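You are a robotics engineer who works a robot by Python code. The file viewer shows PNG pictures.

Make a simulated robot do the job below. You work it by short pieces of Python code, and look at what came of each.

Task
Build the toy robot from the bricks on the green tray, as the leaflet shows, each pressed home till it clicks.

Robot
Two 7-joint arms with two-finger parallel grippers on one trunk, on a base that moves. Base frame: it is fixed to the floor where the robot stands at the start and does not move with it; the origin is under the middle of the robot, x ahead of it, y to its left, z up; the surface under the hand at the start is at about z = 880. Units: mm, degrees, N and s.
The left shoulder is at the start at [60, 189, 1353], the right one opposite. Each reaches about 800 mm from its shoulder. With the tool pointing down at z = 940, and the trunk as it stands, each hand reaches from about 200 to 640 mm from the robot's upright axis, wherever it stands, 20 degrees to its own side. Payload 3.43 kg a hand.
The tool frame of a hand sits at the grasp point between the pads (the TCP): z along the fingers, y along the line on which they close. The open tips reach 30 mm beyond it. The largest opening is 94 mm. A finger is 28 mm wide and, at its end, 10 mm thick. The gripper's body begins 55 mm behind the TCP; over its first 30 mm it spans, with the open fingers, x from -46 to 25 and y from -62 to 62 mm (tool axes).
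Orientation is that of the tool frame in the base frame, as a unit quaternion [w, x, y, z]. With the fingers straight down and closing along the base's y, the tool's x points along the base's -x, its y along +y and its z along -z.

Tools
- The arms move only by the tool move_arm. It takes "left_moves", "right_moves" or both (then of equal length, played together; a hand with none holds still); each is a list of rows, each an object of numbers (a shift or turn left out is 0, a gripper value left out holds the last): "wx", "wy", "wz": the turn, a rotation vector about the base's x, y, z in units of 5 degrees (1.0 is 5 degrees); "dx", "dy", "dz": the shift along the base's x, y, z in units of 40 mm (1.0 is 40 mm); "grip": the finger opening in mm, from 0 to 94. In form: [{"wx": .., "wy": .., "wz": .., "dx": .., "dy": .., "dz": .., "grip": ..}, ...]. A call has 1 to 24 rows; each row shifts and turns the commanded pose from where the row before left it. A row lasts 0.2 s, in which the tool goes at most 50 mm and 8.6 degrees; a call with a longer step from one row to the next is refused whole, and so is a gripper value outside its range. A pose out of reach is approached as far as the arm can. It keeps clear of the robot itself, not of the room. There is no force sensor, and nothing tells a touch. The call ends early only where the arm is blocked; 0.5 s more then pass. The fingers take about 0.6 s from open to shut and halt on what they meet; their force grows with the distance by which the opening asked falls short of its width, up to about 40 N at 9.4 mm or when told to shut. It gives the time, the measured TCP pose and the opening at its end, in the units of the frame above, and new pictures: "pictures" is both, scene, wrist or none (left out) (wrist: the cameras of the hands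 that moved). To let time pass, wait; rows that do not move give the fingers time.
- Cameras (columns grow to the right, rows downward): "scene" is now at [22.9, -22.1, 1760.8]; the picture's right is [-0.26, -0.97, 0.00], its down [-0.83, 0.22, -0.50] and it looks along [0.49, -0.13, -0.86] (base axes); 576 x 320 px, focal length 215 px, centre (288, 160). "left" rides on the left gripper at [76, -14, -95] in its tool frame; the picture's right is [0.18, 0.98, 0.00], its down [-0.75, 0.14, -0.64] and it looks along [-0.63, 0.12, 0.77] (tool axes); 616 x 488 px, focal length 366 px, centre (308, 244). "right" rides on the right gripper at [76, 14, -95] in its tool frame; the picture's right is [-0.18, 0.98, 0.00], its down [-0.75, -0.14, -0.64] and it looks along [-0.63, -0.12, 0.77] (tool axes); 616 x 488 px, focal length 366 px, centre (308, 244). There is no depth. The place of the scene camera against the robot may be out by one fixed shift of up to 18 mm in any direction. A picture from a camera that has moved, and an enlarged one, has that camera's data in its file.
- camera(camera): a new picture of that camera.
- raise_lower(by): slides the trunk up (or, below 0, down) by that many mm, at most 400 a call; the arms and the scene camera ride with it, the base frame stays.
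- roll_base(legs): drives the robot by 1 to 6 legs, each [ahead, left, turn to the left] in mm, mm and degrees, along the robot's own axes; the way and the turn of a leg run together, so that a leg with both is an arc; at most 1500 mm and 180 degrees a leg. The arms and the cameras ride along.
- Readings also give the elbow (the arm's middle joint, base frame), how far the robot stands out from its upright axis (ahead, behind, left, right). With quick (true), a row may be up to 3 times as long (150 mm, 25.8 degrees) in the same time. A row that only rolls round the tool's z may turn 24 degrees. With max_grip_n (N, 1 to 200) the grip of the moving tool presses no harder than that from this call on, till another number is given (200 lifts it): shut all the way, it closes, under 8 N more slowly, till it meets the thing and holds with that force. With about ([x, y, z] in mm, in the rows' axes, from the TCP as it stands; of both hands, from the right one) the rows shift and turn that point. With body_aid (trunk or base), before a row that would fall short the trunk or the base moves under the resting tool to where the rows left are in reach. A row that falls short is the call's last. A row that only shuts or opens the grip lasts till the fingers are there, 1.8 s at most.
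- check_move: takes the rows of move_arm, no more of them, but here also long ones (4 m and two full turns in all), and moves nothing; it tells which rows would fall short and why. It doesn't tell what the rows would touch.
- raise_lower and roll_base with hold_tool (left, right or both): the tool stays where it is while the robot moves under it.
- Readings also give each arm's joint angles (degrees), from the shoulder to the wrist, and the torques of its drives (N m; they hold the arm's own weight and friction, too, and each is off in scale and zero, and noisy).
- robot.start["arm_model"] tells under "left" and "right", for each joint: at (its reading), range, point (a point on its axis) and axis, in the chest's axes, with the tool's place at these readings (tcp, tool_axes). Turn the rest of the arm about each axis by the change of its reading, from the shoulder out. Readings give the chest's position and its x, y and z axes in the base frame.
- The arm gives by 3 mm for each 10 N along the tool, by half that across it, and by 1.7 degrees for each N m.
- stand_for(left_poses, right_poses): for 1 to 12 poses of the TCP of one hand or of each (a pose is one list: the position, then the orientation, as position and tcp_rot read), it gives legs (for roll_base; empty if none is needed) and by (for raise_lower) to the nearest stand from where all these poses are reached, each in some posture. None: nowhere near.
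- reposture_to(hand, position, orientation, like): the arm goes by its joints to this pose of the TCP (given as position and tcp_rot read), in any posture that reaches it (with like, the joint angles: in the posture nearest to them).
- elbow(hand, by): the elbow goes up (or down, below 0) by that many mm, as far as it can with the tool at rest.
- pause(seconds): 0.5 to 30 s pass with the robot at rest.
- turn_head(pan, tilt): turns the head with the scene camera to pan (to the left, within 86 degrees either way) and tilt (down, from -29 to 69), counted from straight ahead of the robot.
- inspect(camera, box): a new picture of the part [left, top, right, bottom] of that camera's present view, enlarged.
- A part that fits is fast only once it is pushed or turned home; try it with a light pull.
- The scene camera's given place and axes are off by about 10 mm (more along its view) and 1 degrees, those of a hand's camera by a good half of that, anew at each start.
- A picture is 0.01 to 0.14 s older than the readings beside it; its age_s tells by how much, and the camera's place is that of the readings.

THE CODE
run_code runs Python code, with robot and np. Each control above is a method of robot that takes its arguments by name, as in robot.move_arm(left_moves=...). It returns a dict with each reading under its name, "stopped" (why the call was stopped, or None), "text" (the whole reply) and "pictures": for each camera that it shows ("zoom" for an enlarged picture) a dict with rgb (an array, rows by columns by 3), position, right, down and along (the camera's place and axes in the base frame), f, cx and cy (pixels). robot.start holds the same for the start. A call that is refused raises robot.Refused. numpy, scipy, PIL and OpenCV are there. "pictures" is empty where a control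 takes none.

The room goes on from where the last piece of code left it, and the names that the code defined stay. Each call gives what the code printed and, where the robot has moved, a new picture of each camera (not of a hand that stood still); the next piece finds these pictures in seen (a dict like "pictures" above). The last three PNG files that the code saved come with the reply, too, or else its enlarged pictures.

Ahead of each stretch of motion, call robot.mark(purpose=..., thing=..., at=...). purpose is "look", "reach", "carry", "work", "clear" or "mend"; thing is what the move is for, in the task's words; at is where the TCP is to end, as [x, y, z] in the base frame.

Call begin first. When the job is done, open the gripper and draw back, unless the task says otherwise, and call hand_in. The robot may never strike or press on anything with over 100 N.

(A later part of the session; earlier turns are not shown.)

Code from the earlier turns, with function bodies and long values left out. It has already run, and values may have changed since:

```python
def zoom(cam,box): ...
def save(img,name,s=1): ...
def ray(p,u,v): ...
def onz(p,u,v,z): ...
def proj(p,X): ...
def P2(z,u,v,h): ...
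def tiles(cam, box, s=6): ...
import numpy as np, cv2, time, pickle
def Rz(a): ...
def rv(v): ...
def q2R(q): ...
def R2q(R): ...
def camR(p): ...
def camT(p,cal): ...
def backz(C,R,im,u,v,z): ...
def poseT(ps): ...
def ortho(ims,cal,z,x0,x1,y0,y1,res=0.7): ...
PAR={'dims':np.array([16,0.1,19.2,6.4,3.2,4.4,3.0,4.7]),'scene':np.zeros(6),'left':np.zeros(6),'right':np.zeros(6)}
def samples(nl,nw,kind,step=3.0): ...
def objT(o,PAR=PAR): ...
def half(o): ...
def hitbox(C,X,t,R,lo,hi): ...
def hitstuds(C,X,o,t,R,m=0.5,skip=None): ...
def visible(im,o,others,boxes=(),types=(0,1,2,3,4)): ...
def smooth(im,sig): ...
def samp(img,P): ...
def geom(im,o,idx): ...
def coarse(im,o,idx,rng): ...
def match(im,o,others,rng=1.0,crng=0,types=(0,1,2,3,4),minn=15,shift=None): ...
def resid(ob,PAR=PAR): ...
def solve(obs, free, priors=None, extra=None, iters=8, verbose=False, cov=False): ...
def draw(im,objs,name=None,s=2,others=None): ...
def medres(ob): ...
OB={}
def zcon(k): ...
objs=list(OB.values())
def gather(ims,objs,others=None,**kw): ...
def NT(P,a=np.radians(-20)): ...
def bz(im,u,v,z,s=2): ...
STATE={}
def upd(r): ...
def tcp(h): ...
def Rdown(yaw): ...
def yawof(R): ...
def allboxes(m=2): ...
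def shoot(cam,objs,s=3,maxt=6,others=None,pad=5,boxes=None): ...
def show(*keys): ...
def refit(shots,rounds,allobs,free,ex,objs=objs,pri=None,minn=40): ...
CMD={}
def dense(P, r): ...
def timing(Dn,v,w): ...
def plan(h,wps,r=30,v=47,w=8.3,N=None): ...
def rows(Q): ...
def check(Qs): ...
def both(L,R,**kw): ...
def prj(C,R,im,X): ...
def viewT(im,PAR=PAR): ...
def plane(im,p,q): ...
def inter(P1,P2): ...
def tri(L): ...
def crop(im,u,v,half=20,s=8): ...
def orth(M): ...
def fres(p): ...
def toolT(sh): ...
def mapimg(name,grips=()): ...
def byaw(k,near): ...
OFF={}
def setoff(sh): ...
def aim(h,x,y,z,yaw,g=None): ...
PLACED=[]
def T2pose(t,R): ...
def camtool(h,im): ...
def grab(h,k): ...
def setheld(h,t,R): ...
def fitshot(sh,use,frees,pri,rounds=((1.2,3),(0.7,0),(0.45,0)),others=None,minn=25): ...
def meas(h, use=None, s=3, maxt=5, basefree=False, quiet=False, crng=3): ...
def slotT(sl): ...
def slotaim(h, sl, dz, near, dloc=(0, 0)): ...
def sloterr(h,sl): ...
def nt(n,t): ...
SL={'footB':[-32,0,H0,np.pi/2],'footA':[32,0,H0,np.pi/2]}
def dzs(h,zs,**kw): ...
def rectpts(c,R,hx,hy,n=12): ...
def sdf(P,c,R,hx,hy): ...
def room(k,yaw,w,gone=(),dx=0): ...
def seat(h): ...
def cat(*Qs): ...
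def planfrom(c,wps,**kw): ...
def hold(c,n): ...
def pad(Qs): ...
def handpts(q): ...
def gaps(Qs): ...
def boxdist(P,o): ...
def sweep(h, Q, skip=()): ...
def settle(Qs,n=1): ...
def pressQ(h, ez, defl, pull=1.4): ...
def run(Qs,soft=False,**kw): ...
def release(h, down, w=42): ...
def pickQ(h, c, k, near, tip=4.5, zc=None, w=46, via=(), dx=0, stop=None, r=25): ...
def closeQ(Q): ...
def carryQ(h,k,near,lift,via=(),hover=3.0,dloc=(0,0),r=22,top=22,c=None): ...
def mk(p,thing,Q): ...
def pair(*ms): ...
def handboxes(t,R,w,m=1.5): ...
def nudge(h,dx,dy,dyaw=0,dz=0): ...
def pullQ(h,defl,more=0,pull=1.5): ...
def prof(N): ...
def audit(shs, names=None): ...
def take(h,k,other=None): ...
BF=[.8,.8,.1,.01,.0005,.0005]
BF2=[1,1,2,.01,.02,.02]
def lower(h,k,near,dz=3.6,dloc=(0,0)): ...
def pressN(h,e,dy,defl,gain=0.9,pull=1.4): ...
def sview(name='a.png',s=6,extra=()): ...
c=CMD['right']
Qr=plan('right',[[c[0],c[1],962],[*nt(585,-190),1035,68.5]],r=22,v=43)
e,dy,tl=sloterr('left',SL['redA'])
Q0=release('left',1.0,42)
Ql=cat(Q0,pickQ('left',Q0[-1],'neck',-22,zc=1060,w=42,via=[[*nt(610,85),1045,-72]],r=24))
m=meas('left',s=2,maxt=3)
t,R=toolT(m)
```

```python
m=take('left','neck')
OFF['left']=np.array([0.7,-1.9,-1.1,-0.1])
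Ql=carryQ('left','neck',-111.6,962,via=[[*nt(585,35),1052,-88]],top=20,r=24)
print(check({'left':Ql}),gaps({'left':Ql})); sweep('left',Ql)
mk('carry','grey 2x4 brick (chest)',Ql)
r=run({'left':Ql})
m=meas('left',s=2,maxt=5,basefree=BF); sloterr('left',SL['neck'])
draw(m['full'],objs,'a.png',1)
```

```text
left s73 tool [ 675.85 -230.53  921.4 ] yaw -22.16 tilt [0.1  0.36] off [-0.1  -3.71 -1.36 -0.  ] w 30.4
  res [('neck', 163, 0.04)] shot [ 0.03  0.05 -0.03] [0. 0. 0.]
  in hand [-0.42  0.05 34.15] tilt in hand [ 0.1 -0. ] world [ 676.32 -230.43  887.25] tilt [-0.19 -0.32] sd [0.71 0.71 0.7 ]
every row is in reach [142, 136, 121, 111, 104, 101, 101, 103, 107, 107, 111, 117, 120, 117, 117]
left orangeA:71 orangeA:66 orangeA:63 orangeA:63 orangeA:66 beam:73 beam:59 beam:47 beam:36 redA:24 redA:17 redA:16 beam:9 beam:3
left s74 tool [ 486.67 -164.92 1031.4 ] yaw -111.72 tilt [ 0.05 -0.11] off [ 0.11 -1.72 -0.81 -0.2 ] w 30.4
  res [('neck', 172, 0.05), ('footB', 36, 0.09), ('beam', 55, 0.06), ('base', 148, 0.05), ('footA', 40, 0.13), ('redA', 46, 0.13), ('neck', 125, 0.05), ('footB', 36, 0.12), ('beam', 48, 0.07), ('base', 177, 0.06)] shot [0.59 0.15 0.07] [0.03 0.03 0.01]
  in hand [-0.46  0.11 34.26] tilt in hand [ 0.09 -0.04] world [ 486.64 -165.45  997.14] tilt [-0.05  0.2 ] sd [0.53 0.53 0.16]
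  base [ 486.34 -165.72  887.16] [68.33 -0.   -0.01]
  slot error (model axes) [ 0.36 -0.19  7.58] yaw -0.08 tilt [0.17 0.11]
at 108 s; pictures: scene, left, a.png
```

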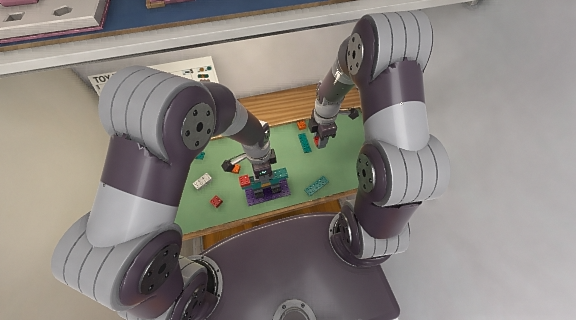

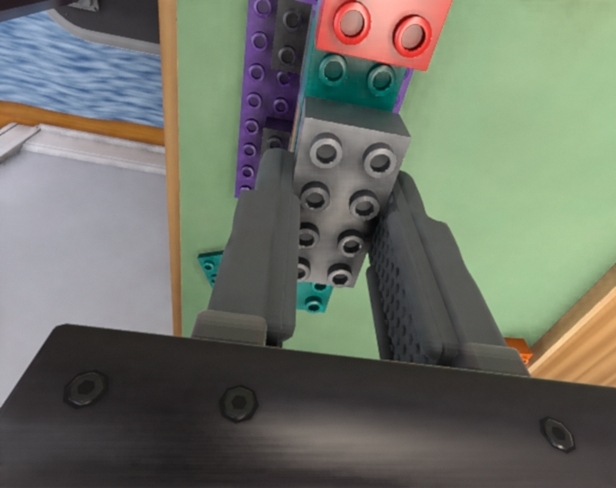

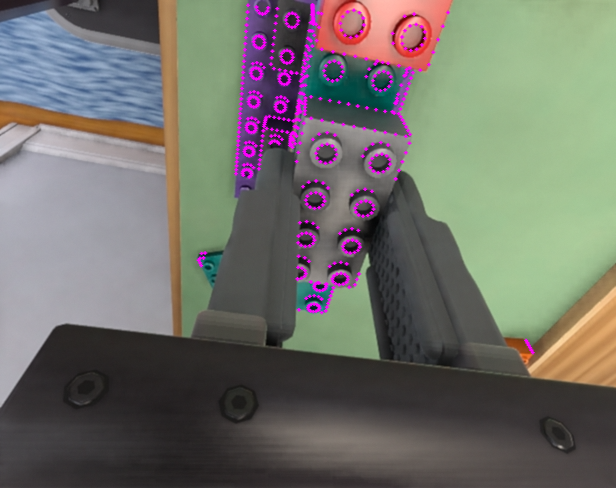

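```python
Ql=lower('left','neck',-111.6)
mk('work','grey 2x4 brick (chest)',Ql)
r=run({'left':Ql})
m=meas('left',s=2,maxt=5,basefree=BF); e,dy,tl=sloterr('left',SL['neck']); z=sview()
```

```text
left s75 tool [ 486.88 -165.15 1027.05] yaw -111.76 tilt [ 0.06 -0.05] off [ 0.61 -1.62 -1.18 -0.31] w 30.4
  res [('neck', 166, 0.05), ('footB', 33, 0.1), ('beam', 50, 0.09), ('base', 137, 0.04), ('footA', 40, 0.11), ('redA', 47, 0.14), ('neck', 123, 0.04), ('footB', 33, 0.1), ('beam', 46, 0.11), ('base', 163, 0.05), ('neck', 88, 0.04), ('beam', 39, 0.03)] shot [-0.36 -0.2  -1.  ] [-0.01 -0.01 -0.  ]
  in hand [-0.52  0.12 34.31] tilt in hand [ 0.16 -0.04] world [ 486.83 -165.71  992.74] tilt [-0.03  0.21] sd [0.52 0.53 0.15]
  base [ 486.84 -165.46  887.18] [68.26  0.    0.  ]
  slot error (model axes) [-0.24 -0.08  3.16] yaw -0.06 tilt [0.19 0.11]
at 108 s; pictures: scene, left, a.png
```

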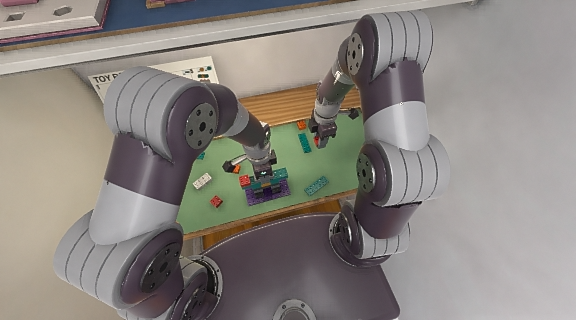

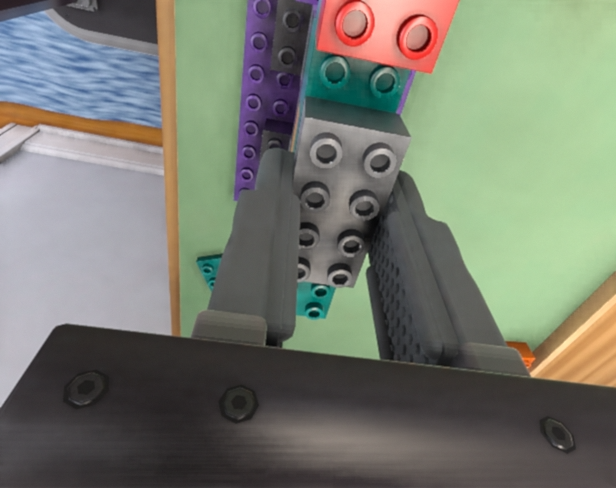

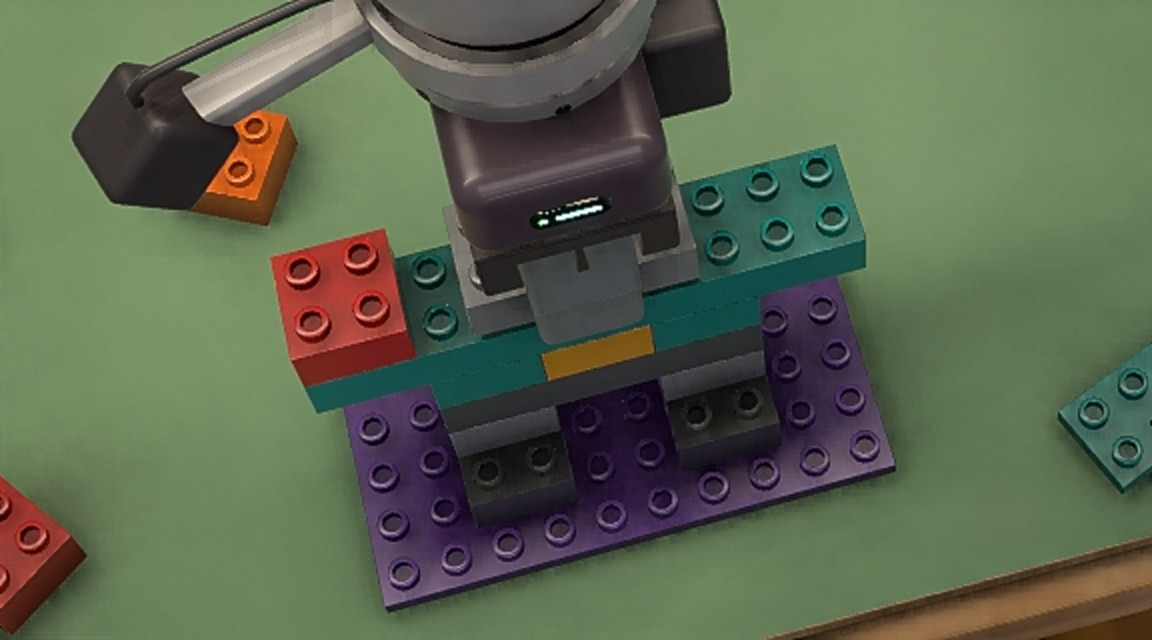

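```python
Ql=pressN('left',e,dy,10.3,pull=2.0)
mk('work','grey 2x4 brick (chest)',Ql)
r=run({'left':Ql},soft=True)
m=meas('left',s=2,maxt=5,basefree=BF2); e,dy,tl=sloterr('left',SL['neck']); z=sview()
```

```text
left s76 tool [ 486.19 -165.02 1025.35] yaw -111.65 tilt [ 0.04 -0.15] off [-0.09 -1.49 -1.72 -0.2 ] w 30.4
  res [('neck', 172, 0.04), ('footB', 31, 0.12), ('beam', 49, 0.08), ('base', 133, 0.05), ('footA', 40, 0.1), ('redA', 47, 0.14), ('neck', 125, 0.05), ('footB', 31, 0.11), ('beam', 48, 0.07), ('base', 161, 0.06), ('neck', 94, 0.03), ('beam', 44, 0.03)] shot [ 0.42 -0.07 -0.24] [ 0.   -0.02  0.  ]
  in hand [-0.51  0.1  34.27] tilt in hand [0.12 0.04] world [ 486.11 -165.61  991.08] tilt [0.04 0.25] sd [0.57 0.57 0.65]
  base [ 485.93 -165.33  889.09] [68.38 -0.    0.11]
  slot error (model axes) [-0.28 -0.1  -0.41] yaw -0.07 tilt [0.2  0.15]
at 110 s; pictures: scene, a.png
```

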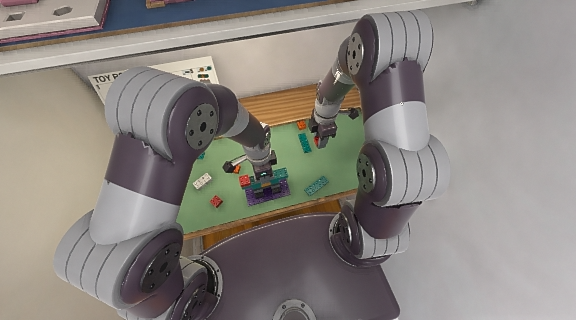

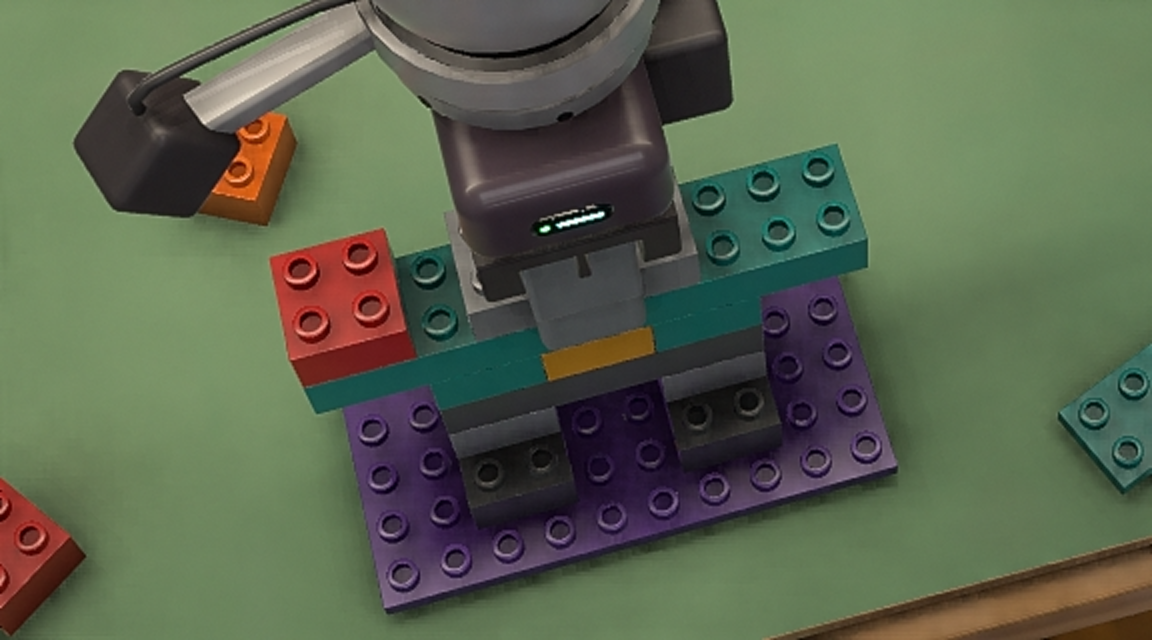

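```python
OFF['left']=np.array([0.5,-1.7,-1.1,-0.1]); OFF['right']=np.array([-1.0,-0.7,0.5,0.0])
Q0=release('left',2.0,42); PAR['base'][:2]=[486.7,-165.5]
Ql=cat(Q0,pickQ('left',Q0[-1],'white',-83,zc=1062,w=42,via=[[*nt(565,165),1050,-95]],r=24))
Qr=cat(hold(CMD['right'],5),carryQ('right','redC',68.4,None,via=[[*nt(540,-100),1052]],top=20,r=40))
Q=settle({'left':Ql,'right':Qr},0)
print(check(Q),gaps(Q)); sweep('left',Q['left'],skip=['white']); sweep('right',Q['right'])
mk('carry','red 2x2 brick (right hand of the toy)',Qr)
r=run(Q); show()
FOCUS={'left':'white'}; m2=meas('left',s=2,maxt=3,use=[k for k in OB if k not in PLACED+['base']]); t,R=toolT(m2); print((PAR['white'][:3]-t)@R)
m=meas('right',s=2,maxt=4,basefree=BF); sloterr('right',SL['redC'])
save(np.hstack([draw(m['full'],objs,s=1),m2['full']['rgb']]),'a.png')
```

```text
every row is in reach [117, 117, 117, 118, 153, 189, 207, 207, 201, 196, 187, 181, 182]
left neck:-0 neck:-0 neck:5 neck:6 redA:11 redA:10 redA:24 redA:57 redB:55 redB:51 redB:47 redB:46
right plateB:107 plateB:107 plateB:107 plateB:107 plateB:107 plateB:108 beam:77 beam:46 beam:25 beam:23 beam:9 beam:3
left [656.1   9.6 921.9] yaw -82.71 tilt [ 0.26 -0.23] w 41.7 j [2.8, 37.6, 30.6, 96.3, 0.4, 15.2, -64.1] elbow [555.1, 42.4, 1379.6]
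right [ 463.2 -224.7 1032.8] yaw 68.24 tilt [0. 0.] w 30.7 j [-21.5, 7.1, 37.1, 113.3, -0.2, 22.5, -68.4] elbow [326.3, -222.9, 1474.0]
t 114.0 base [184.0, -25.0, -21.6] chest [187.1, -26.5, 1226.7]
left s77 tool [655.85   8.96 921.24] yaw -82.68 tilt [ 0.04 -0.17] off [ 1.39 -2.45 -1.52  0.04] w 41.7
  res [('white', 207, 0.04), ('plateA', 95, 0.05), ('white', 76, 0.04), ('white', 33, 0.04), ('redB', 75, 0.05)] shot [ 0.97  0.2  -0.39] [-0.    0.05  0.02]
[ 0.96246757 -0.80045216 34.07478656]
right s78 tool [ 462.57 -225.06 1031.23] yaw 68.28 tilt [-0.07  0.09] off [-0.99 -0.2   1.2  -0.03] w 30.7
  res [('footB', 36, 0.12), ('redC', 97, 0.06), ('beam', 39, 0.08), ('base', 346, 0.07), ('neck', 124, 0.04), ('redC', 73, 0.06)] shot [ 0.11 -0.39 -0.12] [ 0.11  0.01 -0.  ]
  in hand [-0.56 -0.37 33.4 ] tilt in hand [0.38 0.07] world [ 463.09 -224.62  997.83] tilt [-0.14 -0.42] sd [0.53 0.53 0.2 ]
  base [ 486.56 -164.96  887.16] [68.26 -0.02 -0.  ]
  slot error (model axes) [-0.15 -0.31  8.24] yaw -0.01 tilt [-0.46 -0.04]
at 114 s; pictures: scene, right, left, a.png
```

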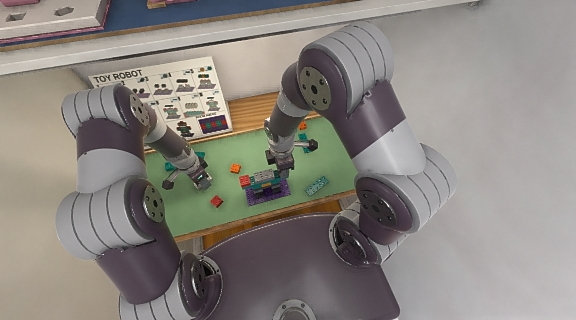

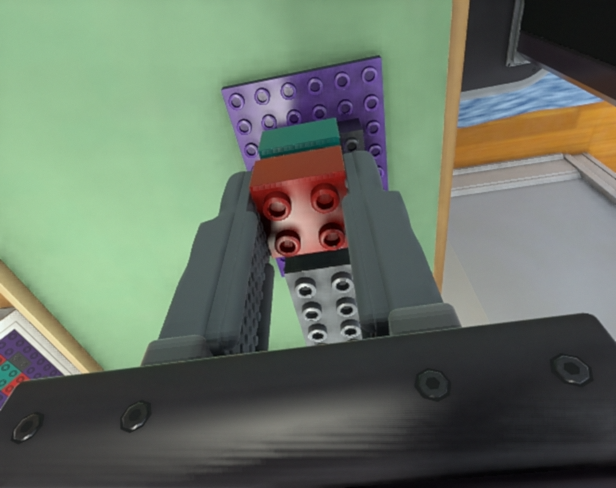

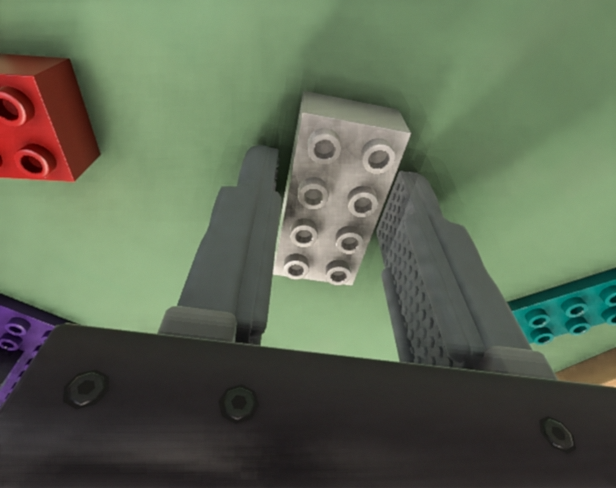

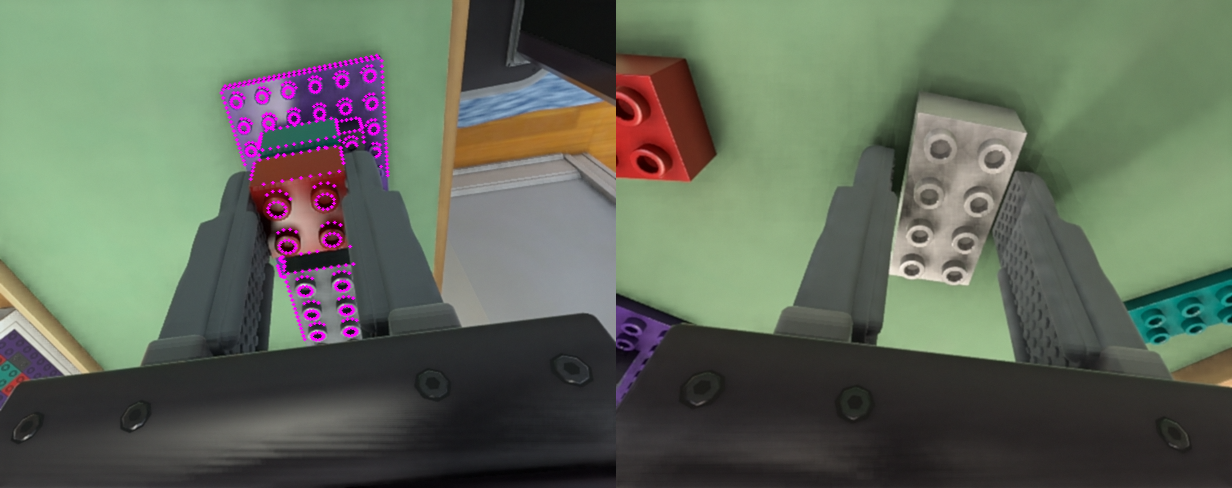

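```python
Qr=lower('right','redC',68.4); c=CMD['left']; Ql=np.array([c,[*c[:4],0]])
mk('work','red 2x2 brick (right hand of the toy)',Qr)
r=run({'left':Ql,'right':Qr}); grab('left','white'); FOCUS={}
m2=meas('left',s=2,maxt=2)
m=meas('right',s=2,maxt=4,basefree=BF); e,dy,tl=sloterr('right',SL['redC'])
draw(m['ims'][0],objs,'a.png',1)
```

```text
left s79 tool [655.68   9.29 921.34] yaw -82.68 tilt [-0.01 -0.16] off [ 1.22 -2.11 -1.42  0.04] w 30.3
  res [('white', 172, 0.04), ('plateA', 118, 0.06), ('white', 67, 0.04)] shot [ 0.68  0.32 -0.36] [0.   0.01 0.03]
  in hand [ 1.    0.04 33.6 ] tilt in hand [ 0.04 -0.07] world [655.59  10.19 887.74] tilt [-0.06  0.19] sd [0.33 0.24 0.3 ]
right s80 tool [ 462.34 -224.49 1026.32] yaw 68.30 tilt [-0.09  0.01] off [-0.95  0.06  0.93 -0.02] w 30.7
  res [('footB', 34, 0.06), ('redC', 98, 0.06), ('beam', 34, 0.07), ('base', 345, 0.07), ('neck', 116, 0.04), ('redC', 75, 0.06)] shot [ 0.14 -0.1  -1.32] [ 0.14  0.02 -0.  ]
  in hand [-0.56 -0.39 33.42] tilt in hand [0.35 0.11] world [ 462.85 -224.1   992.9 ] tilt [-0.14 -0.3 ] sd [0.53 0.53 0.19]
  base [ 486.38 -164.82  887.19] [68.32 -0.03 -0.  ]
  slot error (model axes) [ 0.17 -0.06  3.29] yaw -0.08 tilt [-0.36  0.01]
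at 115 s; pictures: scene, right, left, a.png
```

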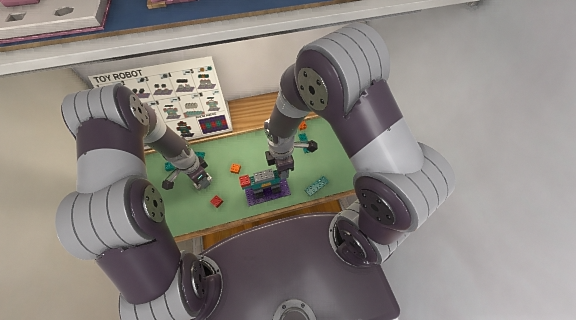

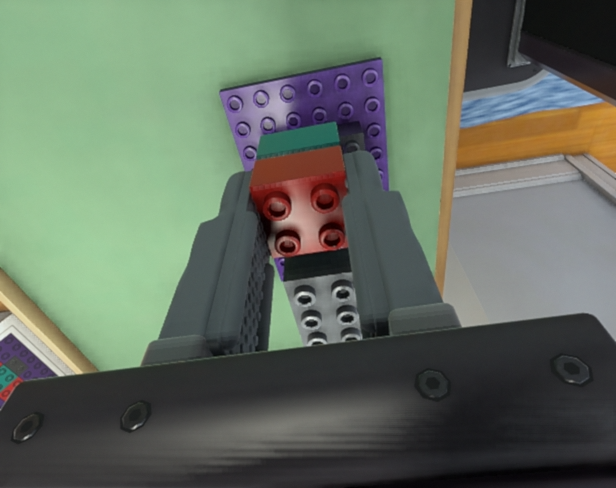

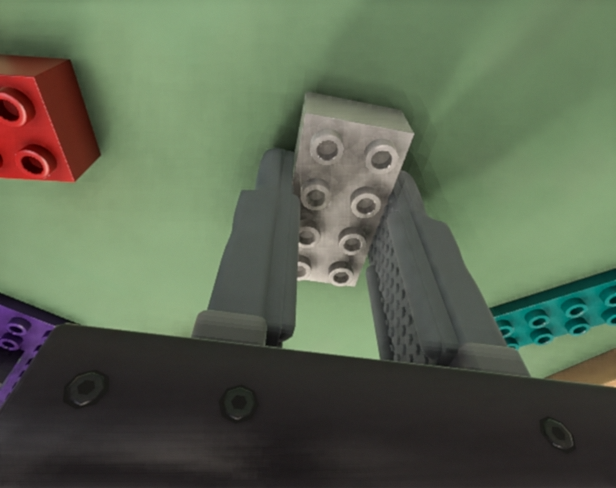

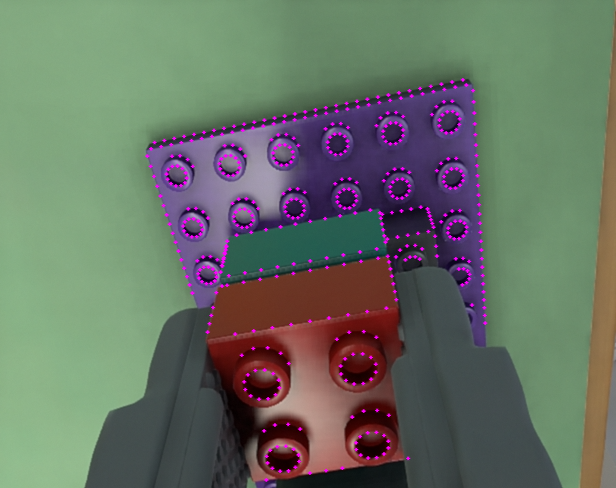

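```python
Qr=pressN('right',e,dy,7.0,pull=1.8)
c=CMD['left']; Ql=plan('left',[[c[0],c[1],968],[*nt(560,255),1055,-111.6]],r=22,v=43)
print(check({'left':Ql}),gaps({'left':Ql,'right':Qr})); sweep('left',Ql)
mk('work','red 2x2 brick (right hand of the toy)',Qr)
r=run({'left':Ql,'right':Qr},soft=True); show()
m=meas('right',s=2,maxt=4,basefree=BF2); e,dy,tl=sloterr('right',SL['redC']); z=sview()
```

```text
every row is in reach [180, 175, 172, 176, 179, 183, 185, 184]
left redB:52 redB:57 redB:65 redB:76 redB:89 redB:102 redB:109
left [ 616.    24.4 1052.8] yaw -111.60 tilt [-0.06  0.09] w 30.3 j [3.0, 13.2, 25.9, 112.9, -0.3, 28.0, -92.5] elbow [464.4, 77.7, 1481.3]
right [ 464.  -223.4 1024.8] yaw 68.40 tilt [-0.03 -0.16] w 30.7 j [-21.7, 8.2, 37.7, 112.8, -0.6, 21.3, -67.8] elbow [332.7, -219.7, 1469.1]
t 116.8 base [184.0, -25.0, -21.6] chest [187.1, -26.5, 1226.6]
right s81 tool [ 462.35 -223.93 1024.14] yaw 68.40 tilt [-0.1  -0.22] off [-0.94  0.63  0.23  0.08] w 30.7
  res [('footB', 29, 0.08), ('redC', 96, 0.06), ('beam', 33, 0.07), ('base', 342, 0.07), ('neck', 104, 0.05), ('redC', 74, 0.06)] shot [-0.02 -0.13 -0.14] [-0.01  0.   -0.  ]
  in hand [-0.59 -0.37 33.43] tilt in hand [0.36 0.06] world [ 462.85 -223.64  990.7 ] tilt [-0.09 -0.09] sd [0.58 0.58 0.67]
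  base [ 486.44 -164.53  888.22] [68.39 -0.21 -0.05]
  slot error (model axes) [ 0.04 -0.07 -0.11] yaw -0.04 tilt [-0.29 -0.08]
at 117 s; pictures: scene, left, a.png
```

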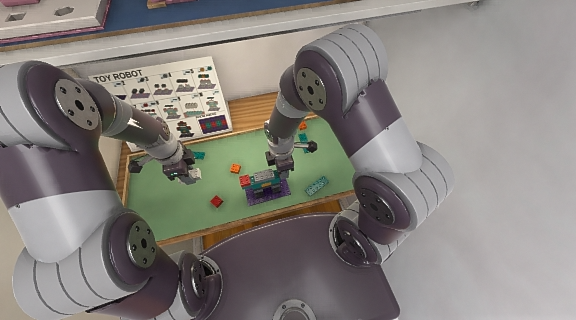

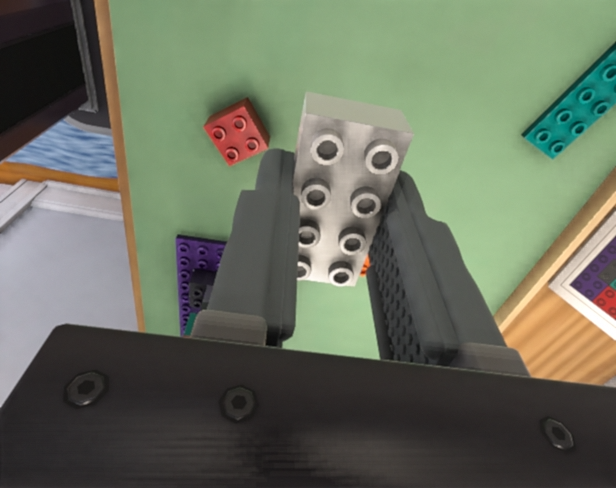

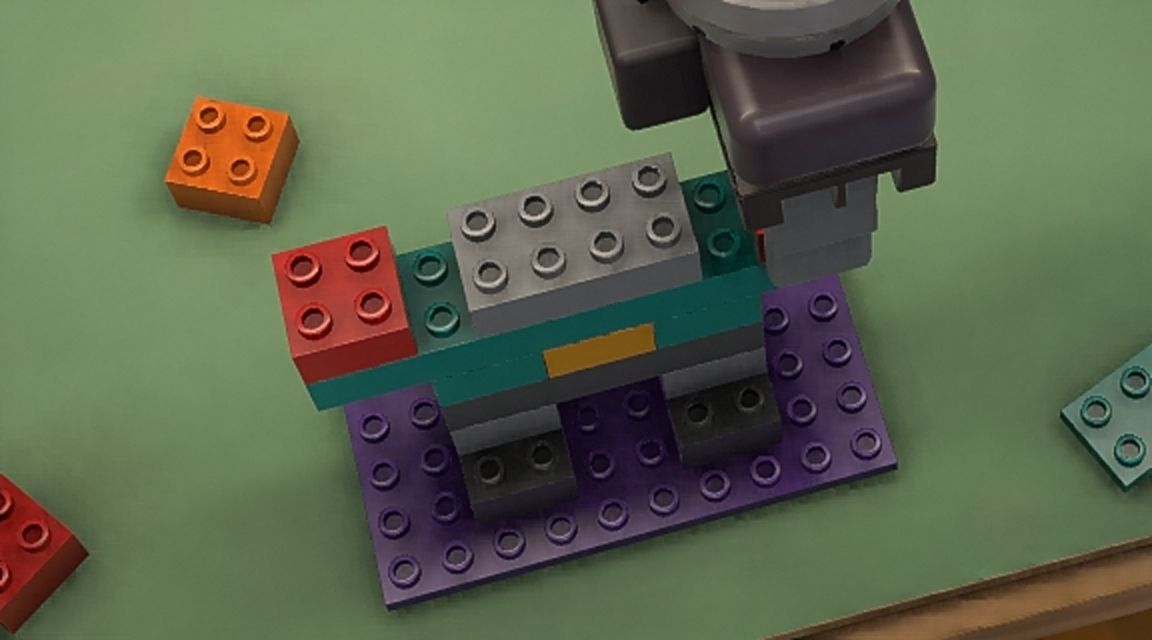

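```python
OFF['right']=np.array([-1.1,-0.2,0.7,0.0])
Q0=release('right',1.7,42)
Qr=cat(Q0,pickQ('right',Q0[-1],'plateC',89,zc=1058,w=42,via=[[*nt(485,-125),1035,80]],r=24,stop=4))
print(check({'right':Qr}),gaps({'right':Qr})); sweep('right',Qr,skip=['plateC'])
```

```text
every row is in reach [184, 185, 185, 184, 216, 251, 276, 291, 300, 304, 305]
right redC:-1 redC:-1 redC:5 redC:3 redC:13 redC:44 redC:40 redC:37 redC:39 beam:39
at 117 s; pictures: scene
```

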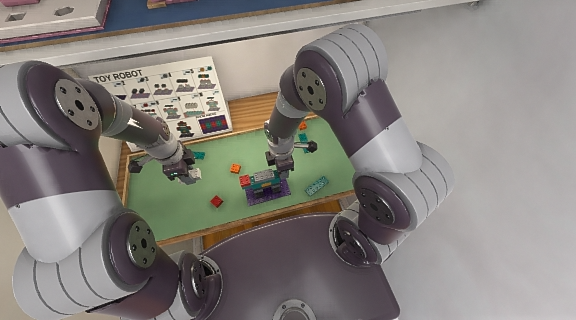

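```python
Qr=cat(Q0,pickQ('right',Q0[-1],'plateC',89,zc=1068,w=42,via=[[*nt(487,-130),1040,80]],r=22,stop=4))
sweep('right',Qr,skip=['plateC'])
mk('reach','teal 2x6 plate (step 8)',Qr)
r=run({'right':Qr}); show()
FOCUS={'right':'plateC'}; m=meas('right',s=2,maxt=3,use=['plateC']); t,R=toolT(m); print((PAR['plateC'][:3]-t)@R); draw(m['ims'][0],objs,'a.png',1)
```

```text
right redC:-1 redC:-1 redC:5 redC:7 redC:17 redC:43 redC:43 redC:38 redC:39 beam:39
left [ 615.8   24.5 1054.2] yaw -111.60 tilt [-0.03  0.25] w 30.3 j [2.9, 15.4, 21.0, 115.9, -0.3, 27.7, -92.4] elbow [468.0, 75.4, 1481.7]
right [ 381.7 -318.4  921.4] yaw 89.35 tilt [-0.08  0.08] w 41.6 j [2.9, 12.7, 57.9, 109.6, -2.5, -0.3, -111.5] elbow [348.7, -303.6, 1397.9]
t 119.5 base [184.0, -25.0, -21.6] chest [186.9, -25.4, 1222.4]
right s82 tool [ 380.3  -320.25  921.2 ] yaw 89.39 tilt [-0.11  0.  ] off [-0.81 -0.    0.74 -0.1 ] w 41.6
  res [('plateC', 268, 0.05)] shot [ 1.28 -1.11 -0.28] [-0.01 -0.03 -0.04]
[ 0.20241783  0.22581026 34.02792687]
at 119 s; pictures: scene, right, a.png
```

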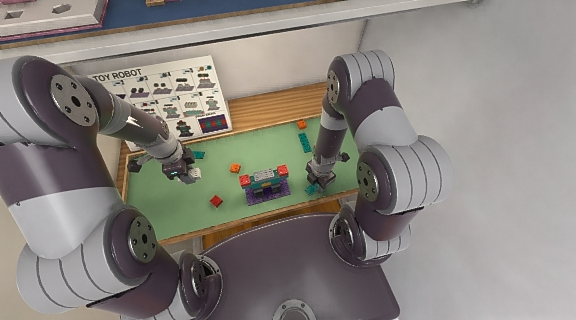

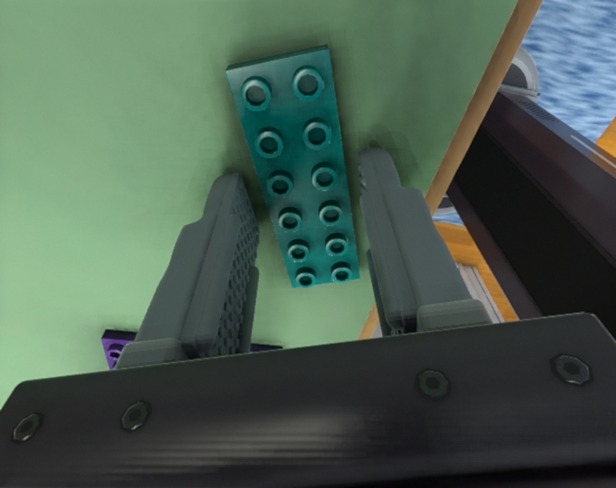

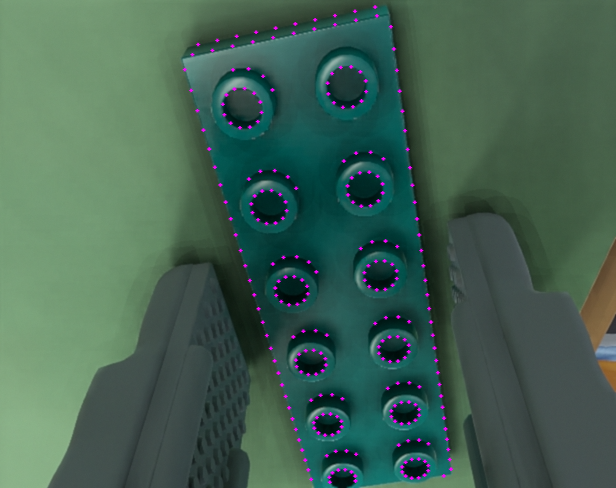

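```python
def takeplate(h,k,down):
    c=CMD[h].copy(); c1=c-[0,0,down,0,0]
    Q=np.array([c,c-[0,0,down*.7,0,0],c1,c1,[*c1[:4],0]])
    r=run({h:Q}); grab(h,k); FOCUS.pop(h,None)
    return meas(h,s=2,maxt=2)
robot.mark(purpose='reach',thing='teal 2x6 plate (step 8)',at=[380.3,-320.2,918.0])
m=takeplate('right','plateC',3.3); draw(m['ims'][0],objs,'a.png',2)
```

```text
right s83 tool [ 379.81 -320.6   917.88] yaw 89.37 tilt [-0.24  0.05] off [-1.29 -0.35  0.72 -0.12] w 30.8
  res [('plateC', 239, 0.05), ('plateC', 109, 0.04)] shot [-0.03 -0.03 -0.03] [-0. -0.  0.]
  in hand [-0.54 -0.32 30.42] tilt in hand [-0.13 -1.05] world [ 380.01 -320.04  887.46] tilt [1.29 0.07] sd [0.7 0.7 0.7]
at 121 s; pictures: scene, right, a.png
```

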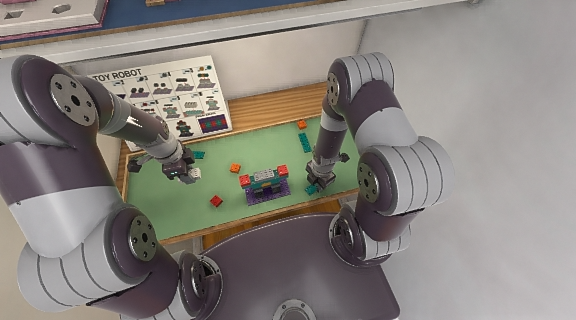

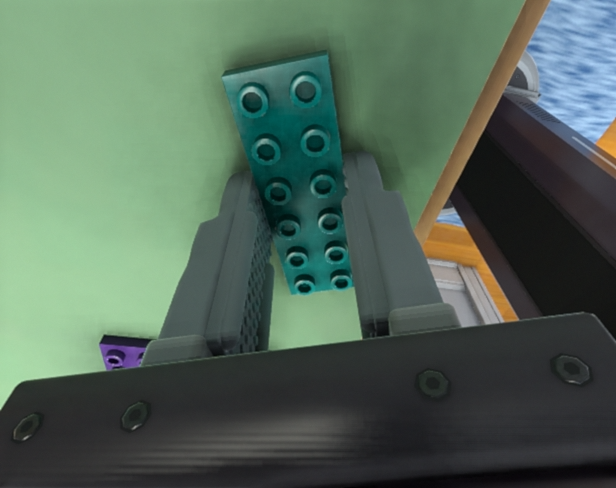

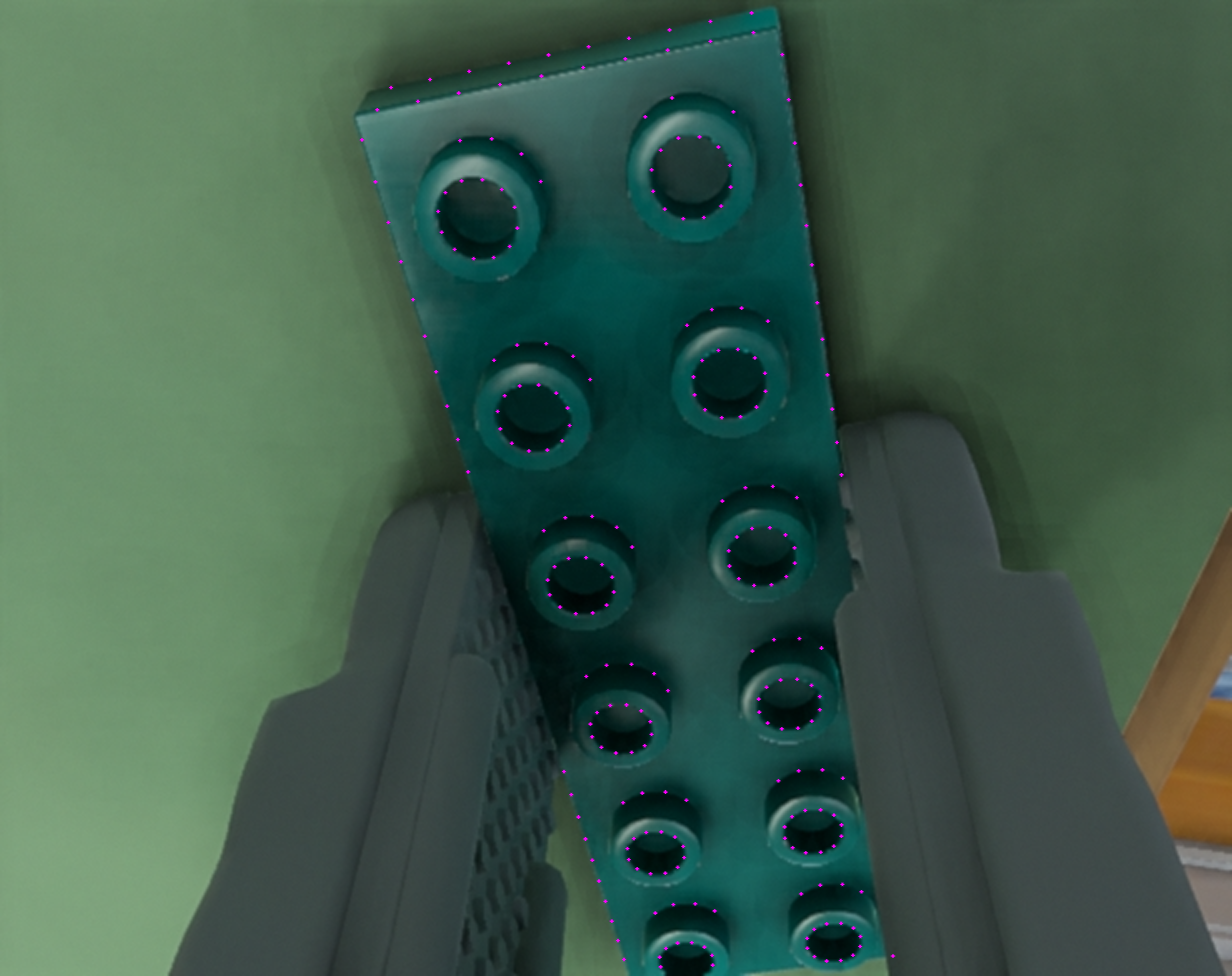

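```python
OFF['right']=np.array([-1.0,-0.5,0.7,-0.05])
Qr=carryQ('right','plateC',68.4,None,via=[[CMD['right'][0],CMD['right'][1],985],[*nt(490,-120),1068,74]],top=20,r=30)
print(check({'right':Qr}),gaps({'right':Qr})); sweep('right',Qr)
mk('carry','teal 2x6 plate (step 8)',Qr)
r=run({'right':Qr})
m=meas('right',s=2,maxt=5,basefree=BF); sloterr('right',SL['plateC'])
draw(m['full'],objs,'a.png',2)
```

```text
every row is in reach [305, 302, 294, 283, 270, 238, 199, 161, 129, 119, 120]
right redC:39 redC:39 beam:45 redC:27 redC:19 neck:24 neck:24 neck:23 redA:9 neck:3
right s84 tool [ 485.57 -164.79 1047.41] yaw 68.39 tilt [-0.2   0.04] off [-1.37 -0.38  1.54  0.15] w 30.8
  res [('footA', 42, 0.08), ('orangeA', 48, 0.06), ('plateC', 245, 0.04), ('base', 157, 0.08), ('footA', 43, 0.08), ('orangeA', 30, 0.08), ('footB', 39, 0.1), ('redC', 42, 0.11), ('plateC', 178, 0.05), ('base', 201, 0.07), ('redA', 41, 0.03), ('orangeA', 37, 0.08), ('plateC', 128, 0.04)] shot [ 0.56 -1.42 -0.78] [ 0.13 -0.06 -0.08]
  in hand [-0.62 -0.33 30.42] tilt in hand [-0.11 -1.03] world [ 486.   -164.31 1017.  ] tilt [ 1.19 -0.32] sd [0.16 0.18 0.14]
  base [ 486.74 -165.79  887.18] [68.39 -0.04  0.01]
  slot error (model axes) [1.02 1.22 8.22] yaw 0.10 tilt [ 0.1  -1.23]
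at 123 s; pictures: scene, right, a.png
```

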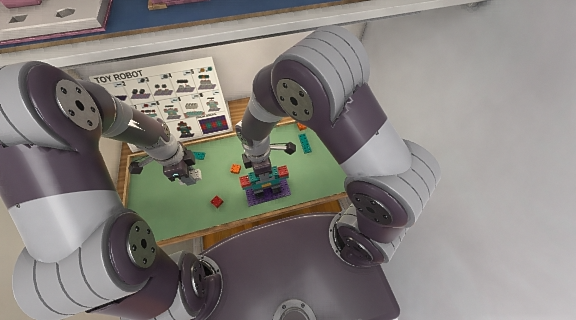

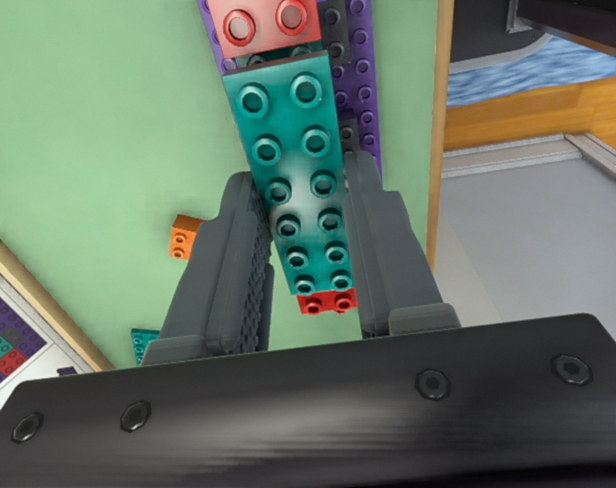

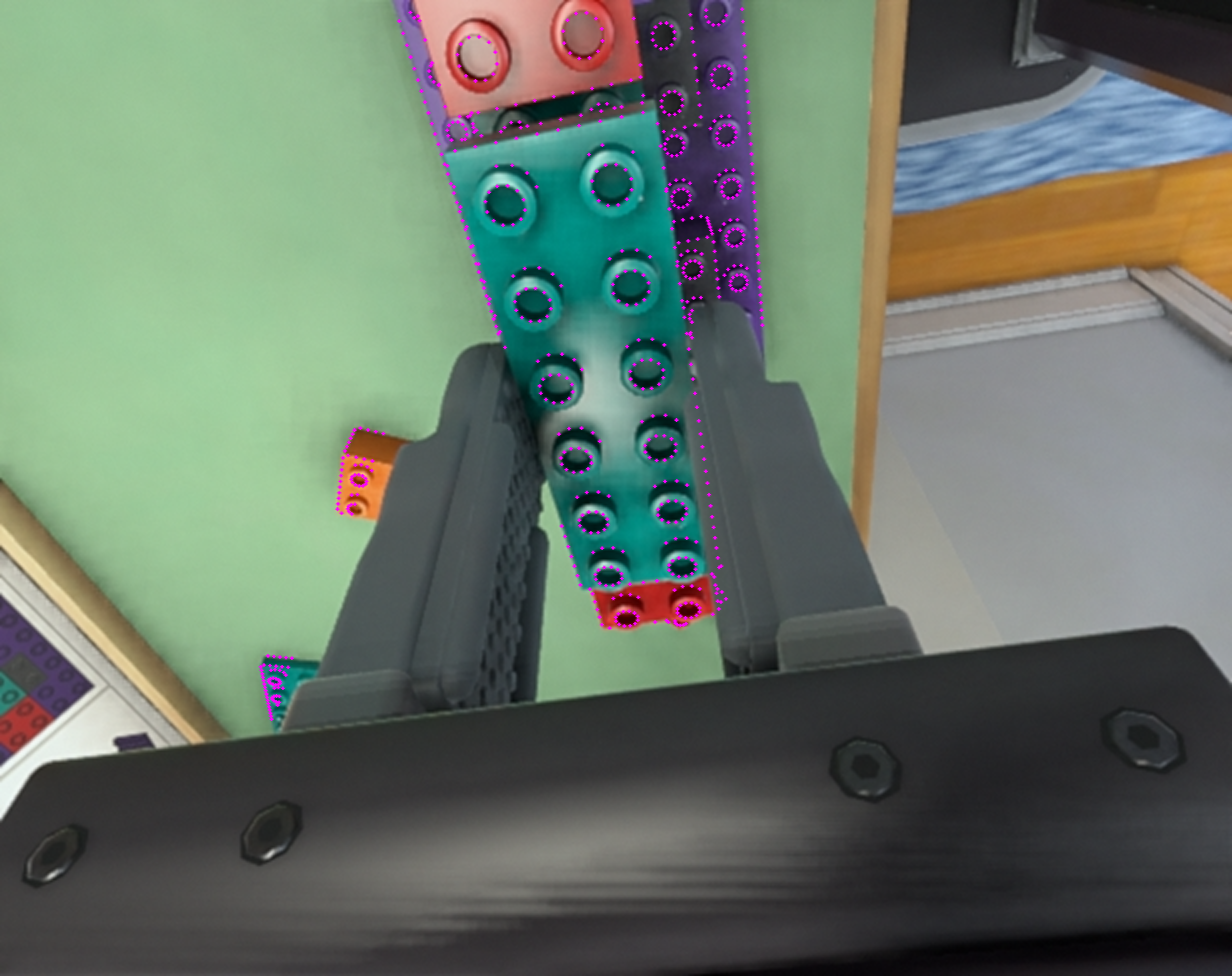

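```python
class LiveBoxes:
    def __init__(s,h,w,other): s.h,s.w,s.other,s.sh=h,w,other,None; s.first=None
    def __iter__(s):
        t,R=toolT(s.sh) if s.sh is not None else s.first
        return iter(handboxes(t,R,s.w,m=1.0)+s.other)
src=open('/workdir/lib5b.py').read()
src=src.replace("bx=handboxes(t,R,STATE[h+'_width']+(1.5 if h in HELD else 0),m=1.0)+handboxes(*tcp(g),STATE[g+'_width'],m=5)","bx=LiveBoxes(h,STATE[h+'_width']+(0.6 if h in HELD else 0),handboxes(*tcp(g),STATE[g+'_width'],m=5)); bx.first=(t,R)")
src=src.replace("key=sh['key']\n","key=sh['key']; bx.sh=sh\n")
open('/workdir/lib5c.py','w').write(src); exec(src)
m=meas('right',s=2,maxt=5,basefree=BF); sloterr('right',SL['plateC'])
Qr=lower('right','plateC',68.4)
mk('work','teal 2x6 plate (step 8)',Qr)
r=run({'right':Qr})
m=meas('right',s=2,maxt=5,basefree=BF); e,dy,tl=sloterr('right',SL['plateC'])
draw(m['full'],objs,'b.png',1); z=sview()
```

```text
right s85 tool [ 485.54 -164.84 1047.41] yaw 68.42 tilt [-0.2   0.04] off [-1.4  -0.43  1.53  0.17] w 30.8
  res [('footA', 38, 0.08), ('orangeA', 29, 0.06), ('plateC', 244, 0.04), ('base', 153, 0.07), ('footA', 38, 0.08), ('footB', 39, 0.1), ('redC', 42, 0.11), ('plateC', 174, 0.05), ('base', 200, 0.08), ('redA', 41, 0.03), ('plateC', 131, 0.03)] shot [ 0.56 -1.48 -0.78] [ 0.12 -0.06 -0.06]
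  in hand [-0.61 -0.32 30.4 ] tilt in hand [-0.11 -1.06] world [ 485.97 -164.37 1017.  ] tilt [ 1.23 -0.32] sd [0.17 0.19 0.14]
  base [ 486.71 -165.85  887.17] [68.42 -0.03  0.01]
  slot error (model axes) [1.02 1.23 8.23] yaw 0.09 tilt [ 0.12 -1.26]
right s86 tool [ 486.45 -165.95 1042.76] yaw 68.38 tilt [-0.05  0.04] off [-1.15 -0.15  1.51  0.22] w 30.8
  res [('footA', 37, 0.1), ('plateC', 244, 0.04), ('base', 154, 0.05), ('footA', 36, 0.1), ('footB', 42, 0.1), ('redC', 42, 0.1), ('plateC', 174, 0.06), ('base', 203, 0.07), ('redA', 57, 0.04), ('plateC', 131, 0.04)] shot [-0.13 -0.18 -0.55] [ 0.05 -0.15  0.  ]
  in hand [-0.58 -0.33 30.36] tilt in hand [-0.16 -1.  ] world [ 486.95 -165.51 1012.4 ] tilt [ 1.03 -0.26] sd [0.52 0.52 0.14]
  base [ 486.87 -165.6   887.17] [68.41 -0.01  0.03]
  slot error (model axes) [0.07 0.   3.63] yaw 0.07 tilt [ 0.11 -1.03]
at 125 s; pictures: scene, right, b.png, a.png
```

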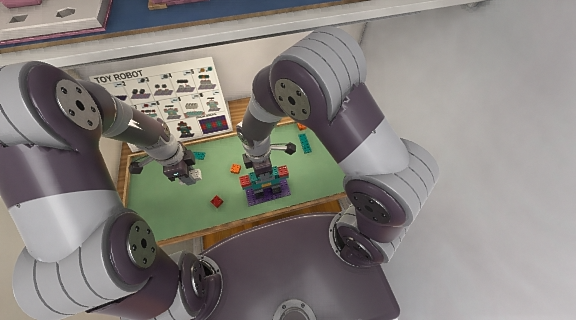

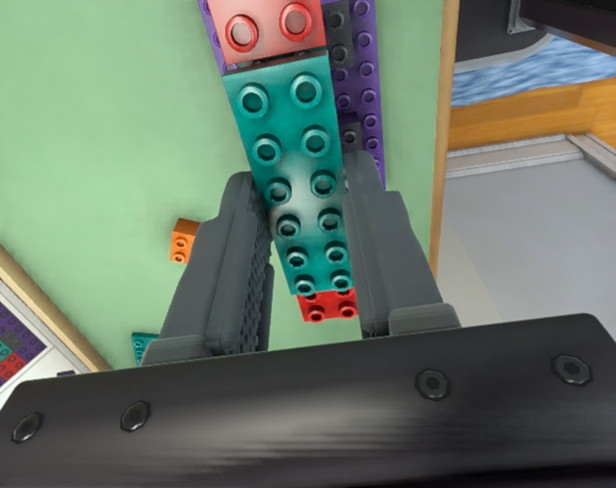

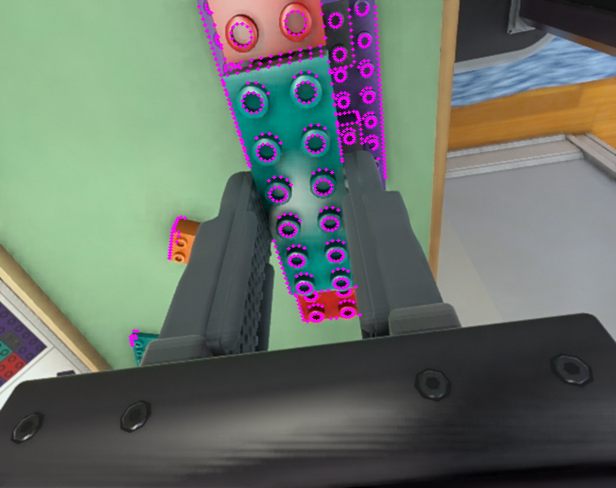

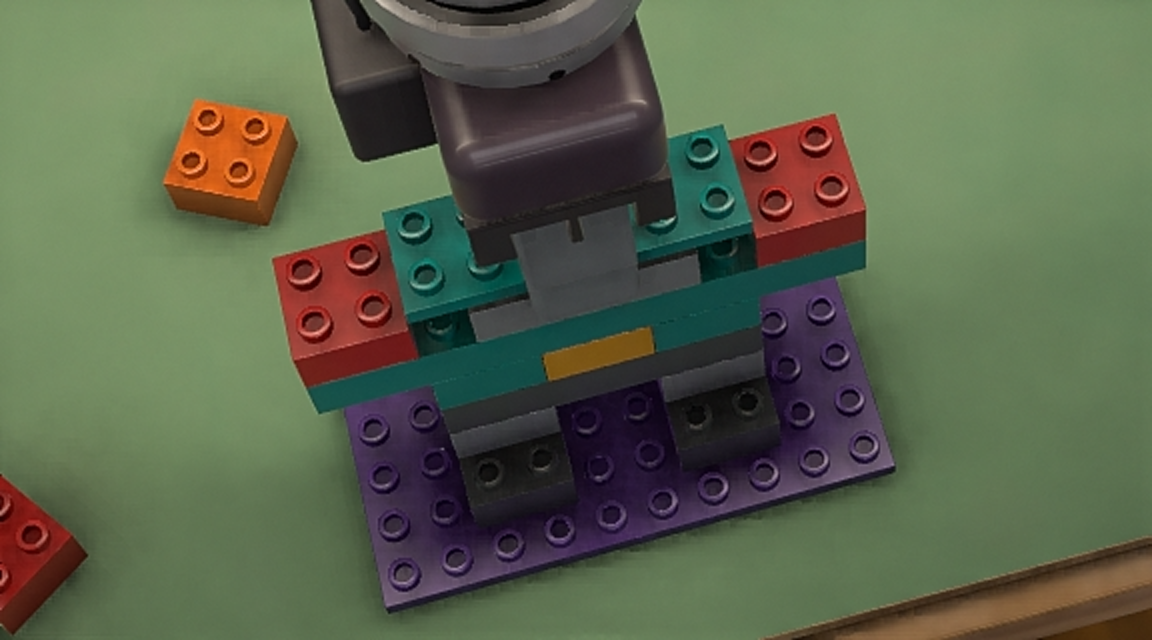

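```python
mk('work','teal 2x6 plate (step 8)',np.array([CMD['right']-[0,0,3.6,0,0]]))
r=dzs('right',[-3.5,-7,-10.5,-14],soft=True); print(STATE['right_joint torques'])
m=meas('right',s=2,maxt=5,basefree=BF); e,dy,tl=sloterr('right',SL['plateC']); z=sview()
```

```text
[-0.51, -0.82, 0.32, 0.61, 0.0, -0.68, -0.09]
right s87 tool [ 485.66 -165.18 1039.32] yaw 68.38 tilt [0.28 0.05] off [-1.94  0.62 12.08  0.23] w 30.8
  res [('footA', 37, 0.1), ('plateC', 244, 0.05), ('base', 149, 0.06), ('footA', 37, 0.08), ('footB', 42, 0.13), ('redC', 43, 0.11), ('plateC', 174, 0.06), ('base', 194, 0.08), ('redA', 67, 0.04), ('plateC', 131, 0.04)] shot [ 0.44 -0.51 -0.53] [ 0.07 -0.15 -0.01]
  in hand [-0.6  -0.35 30.38] tilt in hand [-0.15 -0.97] world [ 486.35 -164.72 1008.95] tilt [ 0.67 -0.27] sd [0.52 0.52 0.15]
  base [ 486.24 -164.9   887.17] [68.48 -0.02  0.02]
  slot error (model axes) [0.15 0.   0.18] yaw -0.00 tilt [-0.03 -0.7 ]
at 126 s; pictures: scene, right, a.png
```

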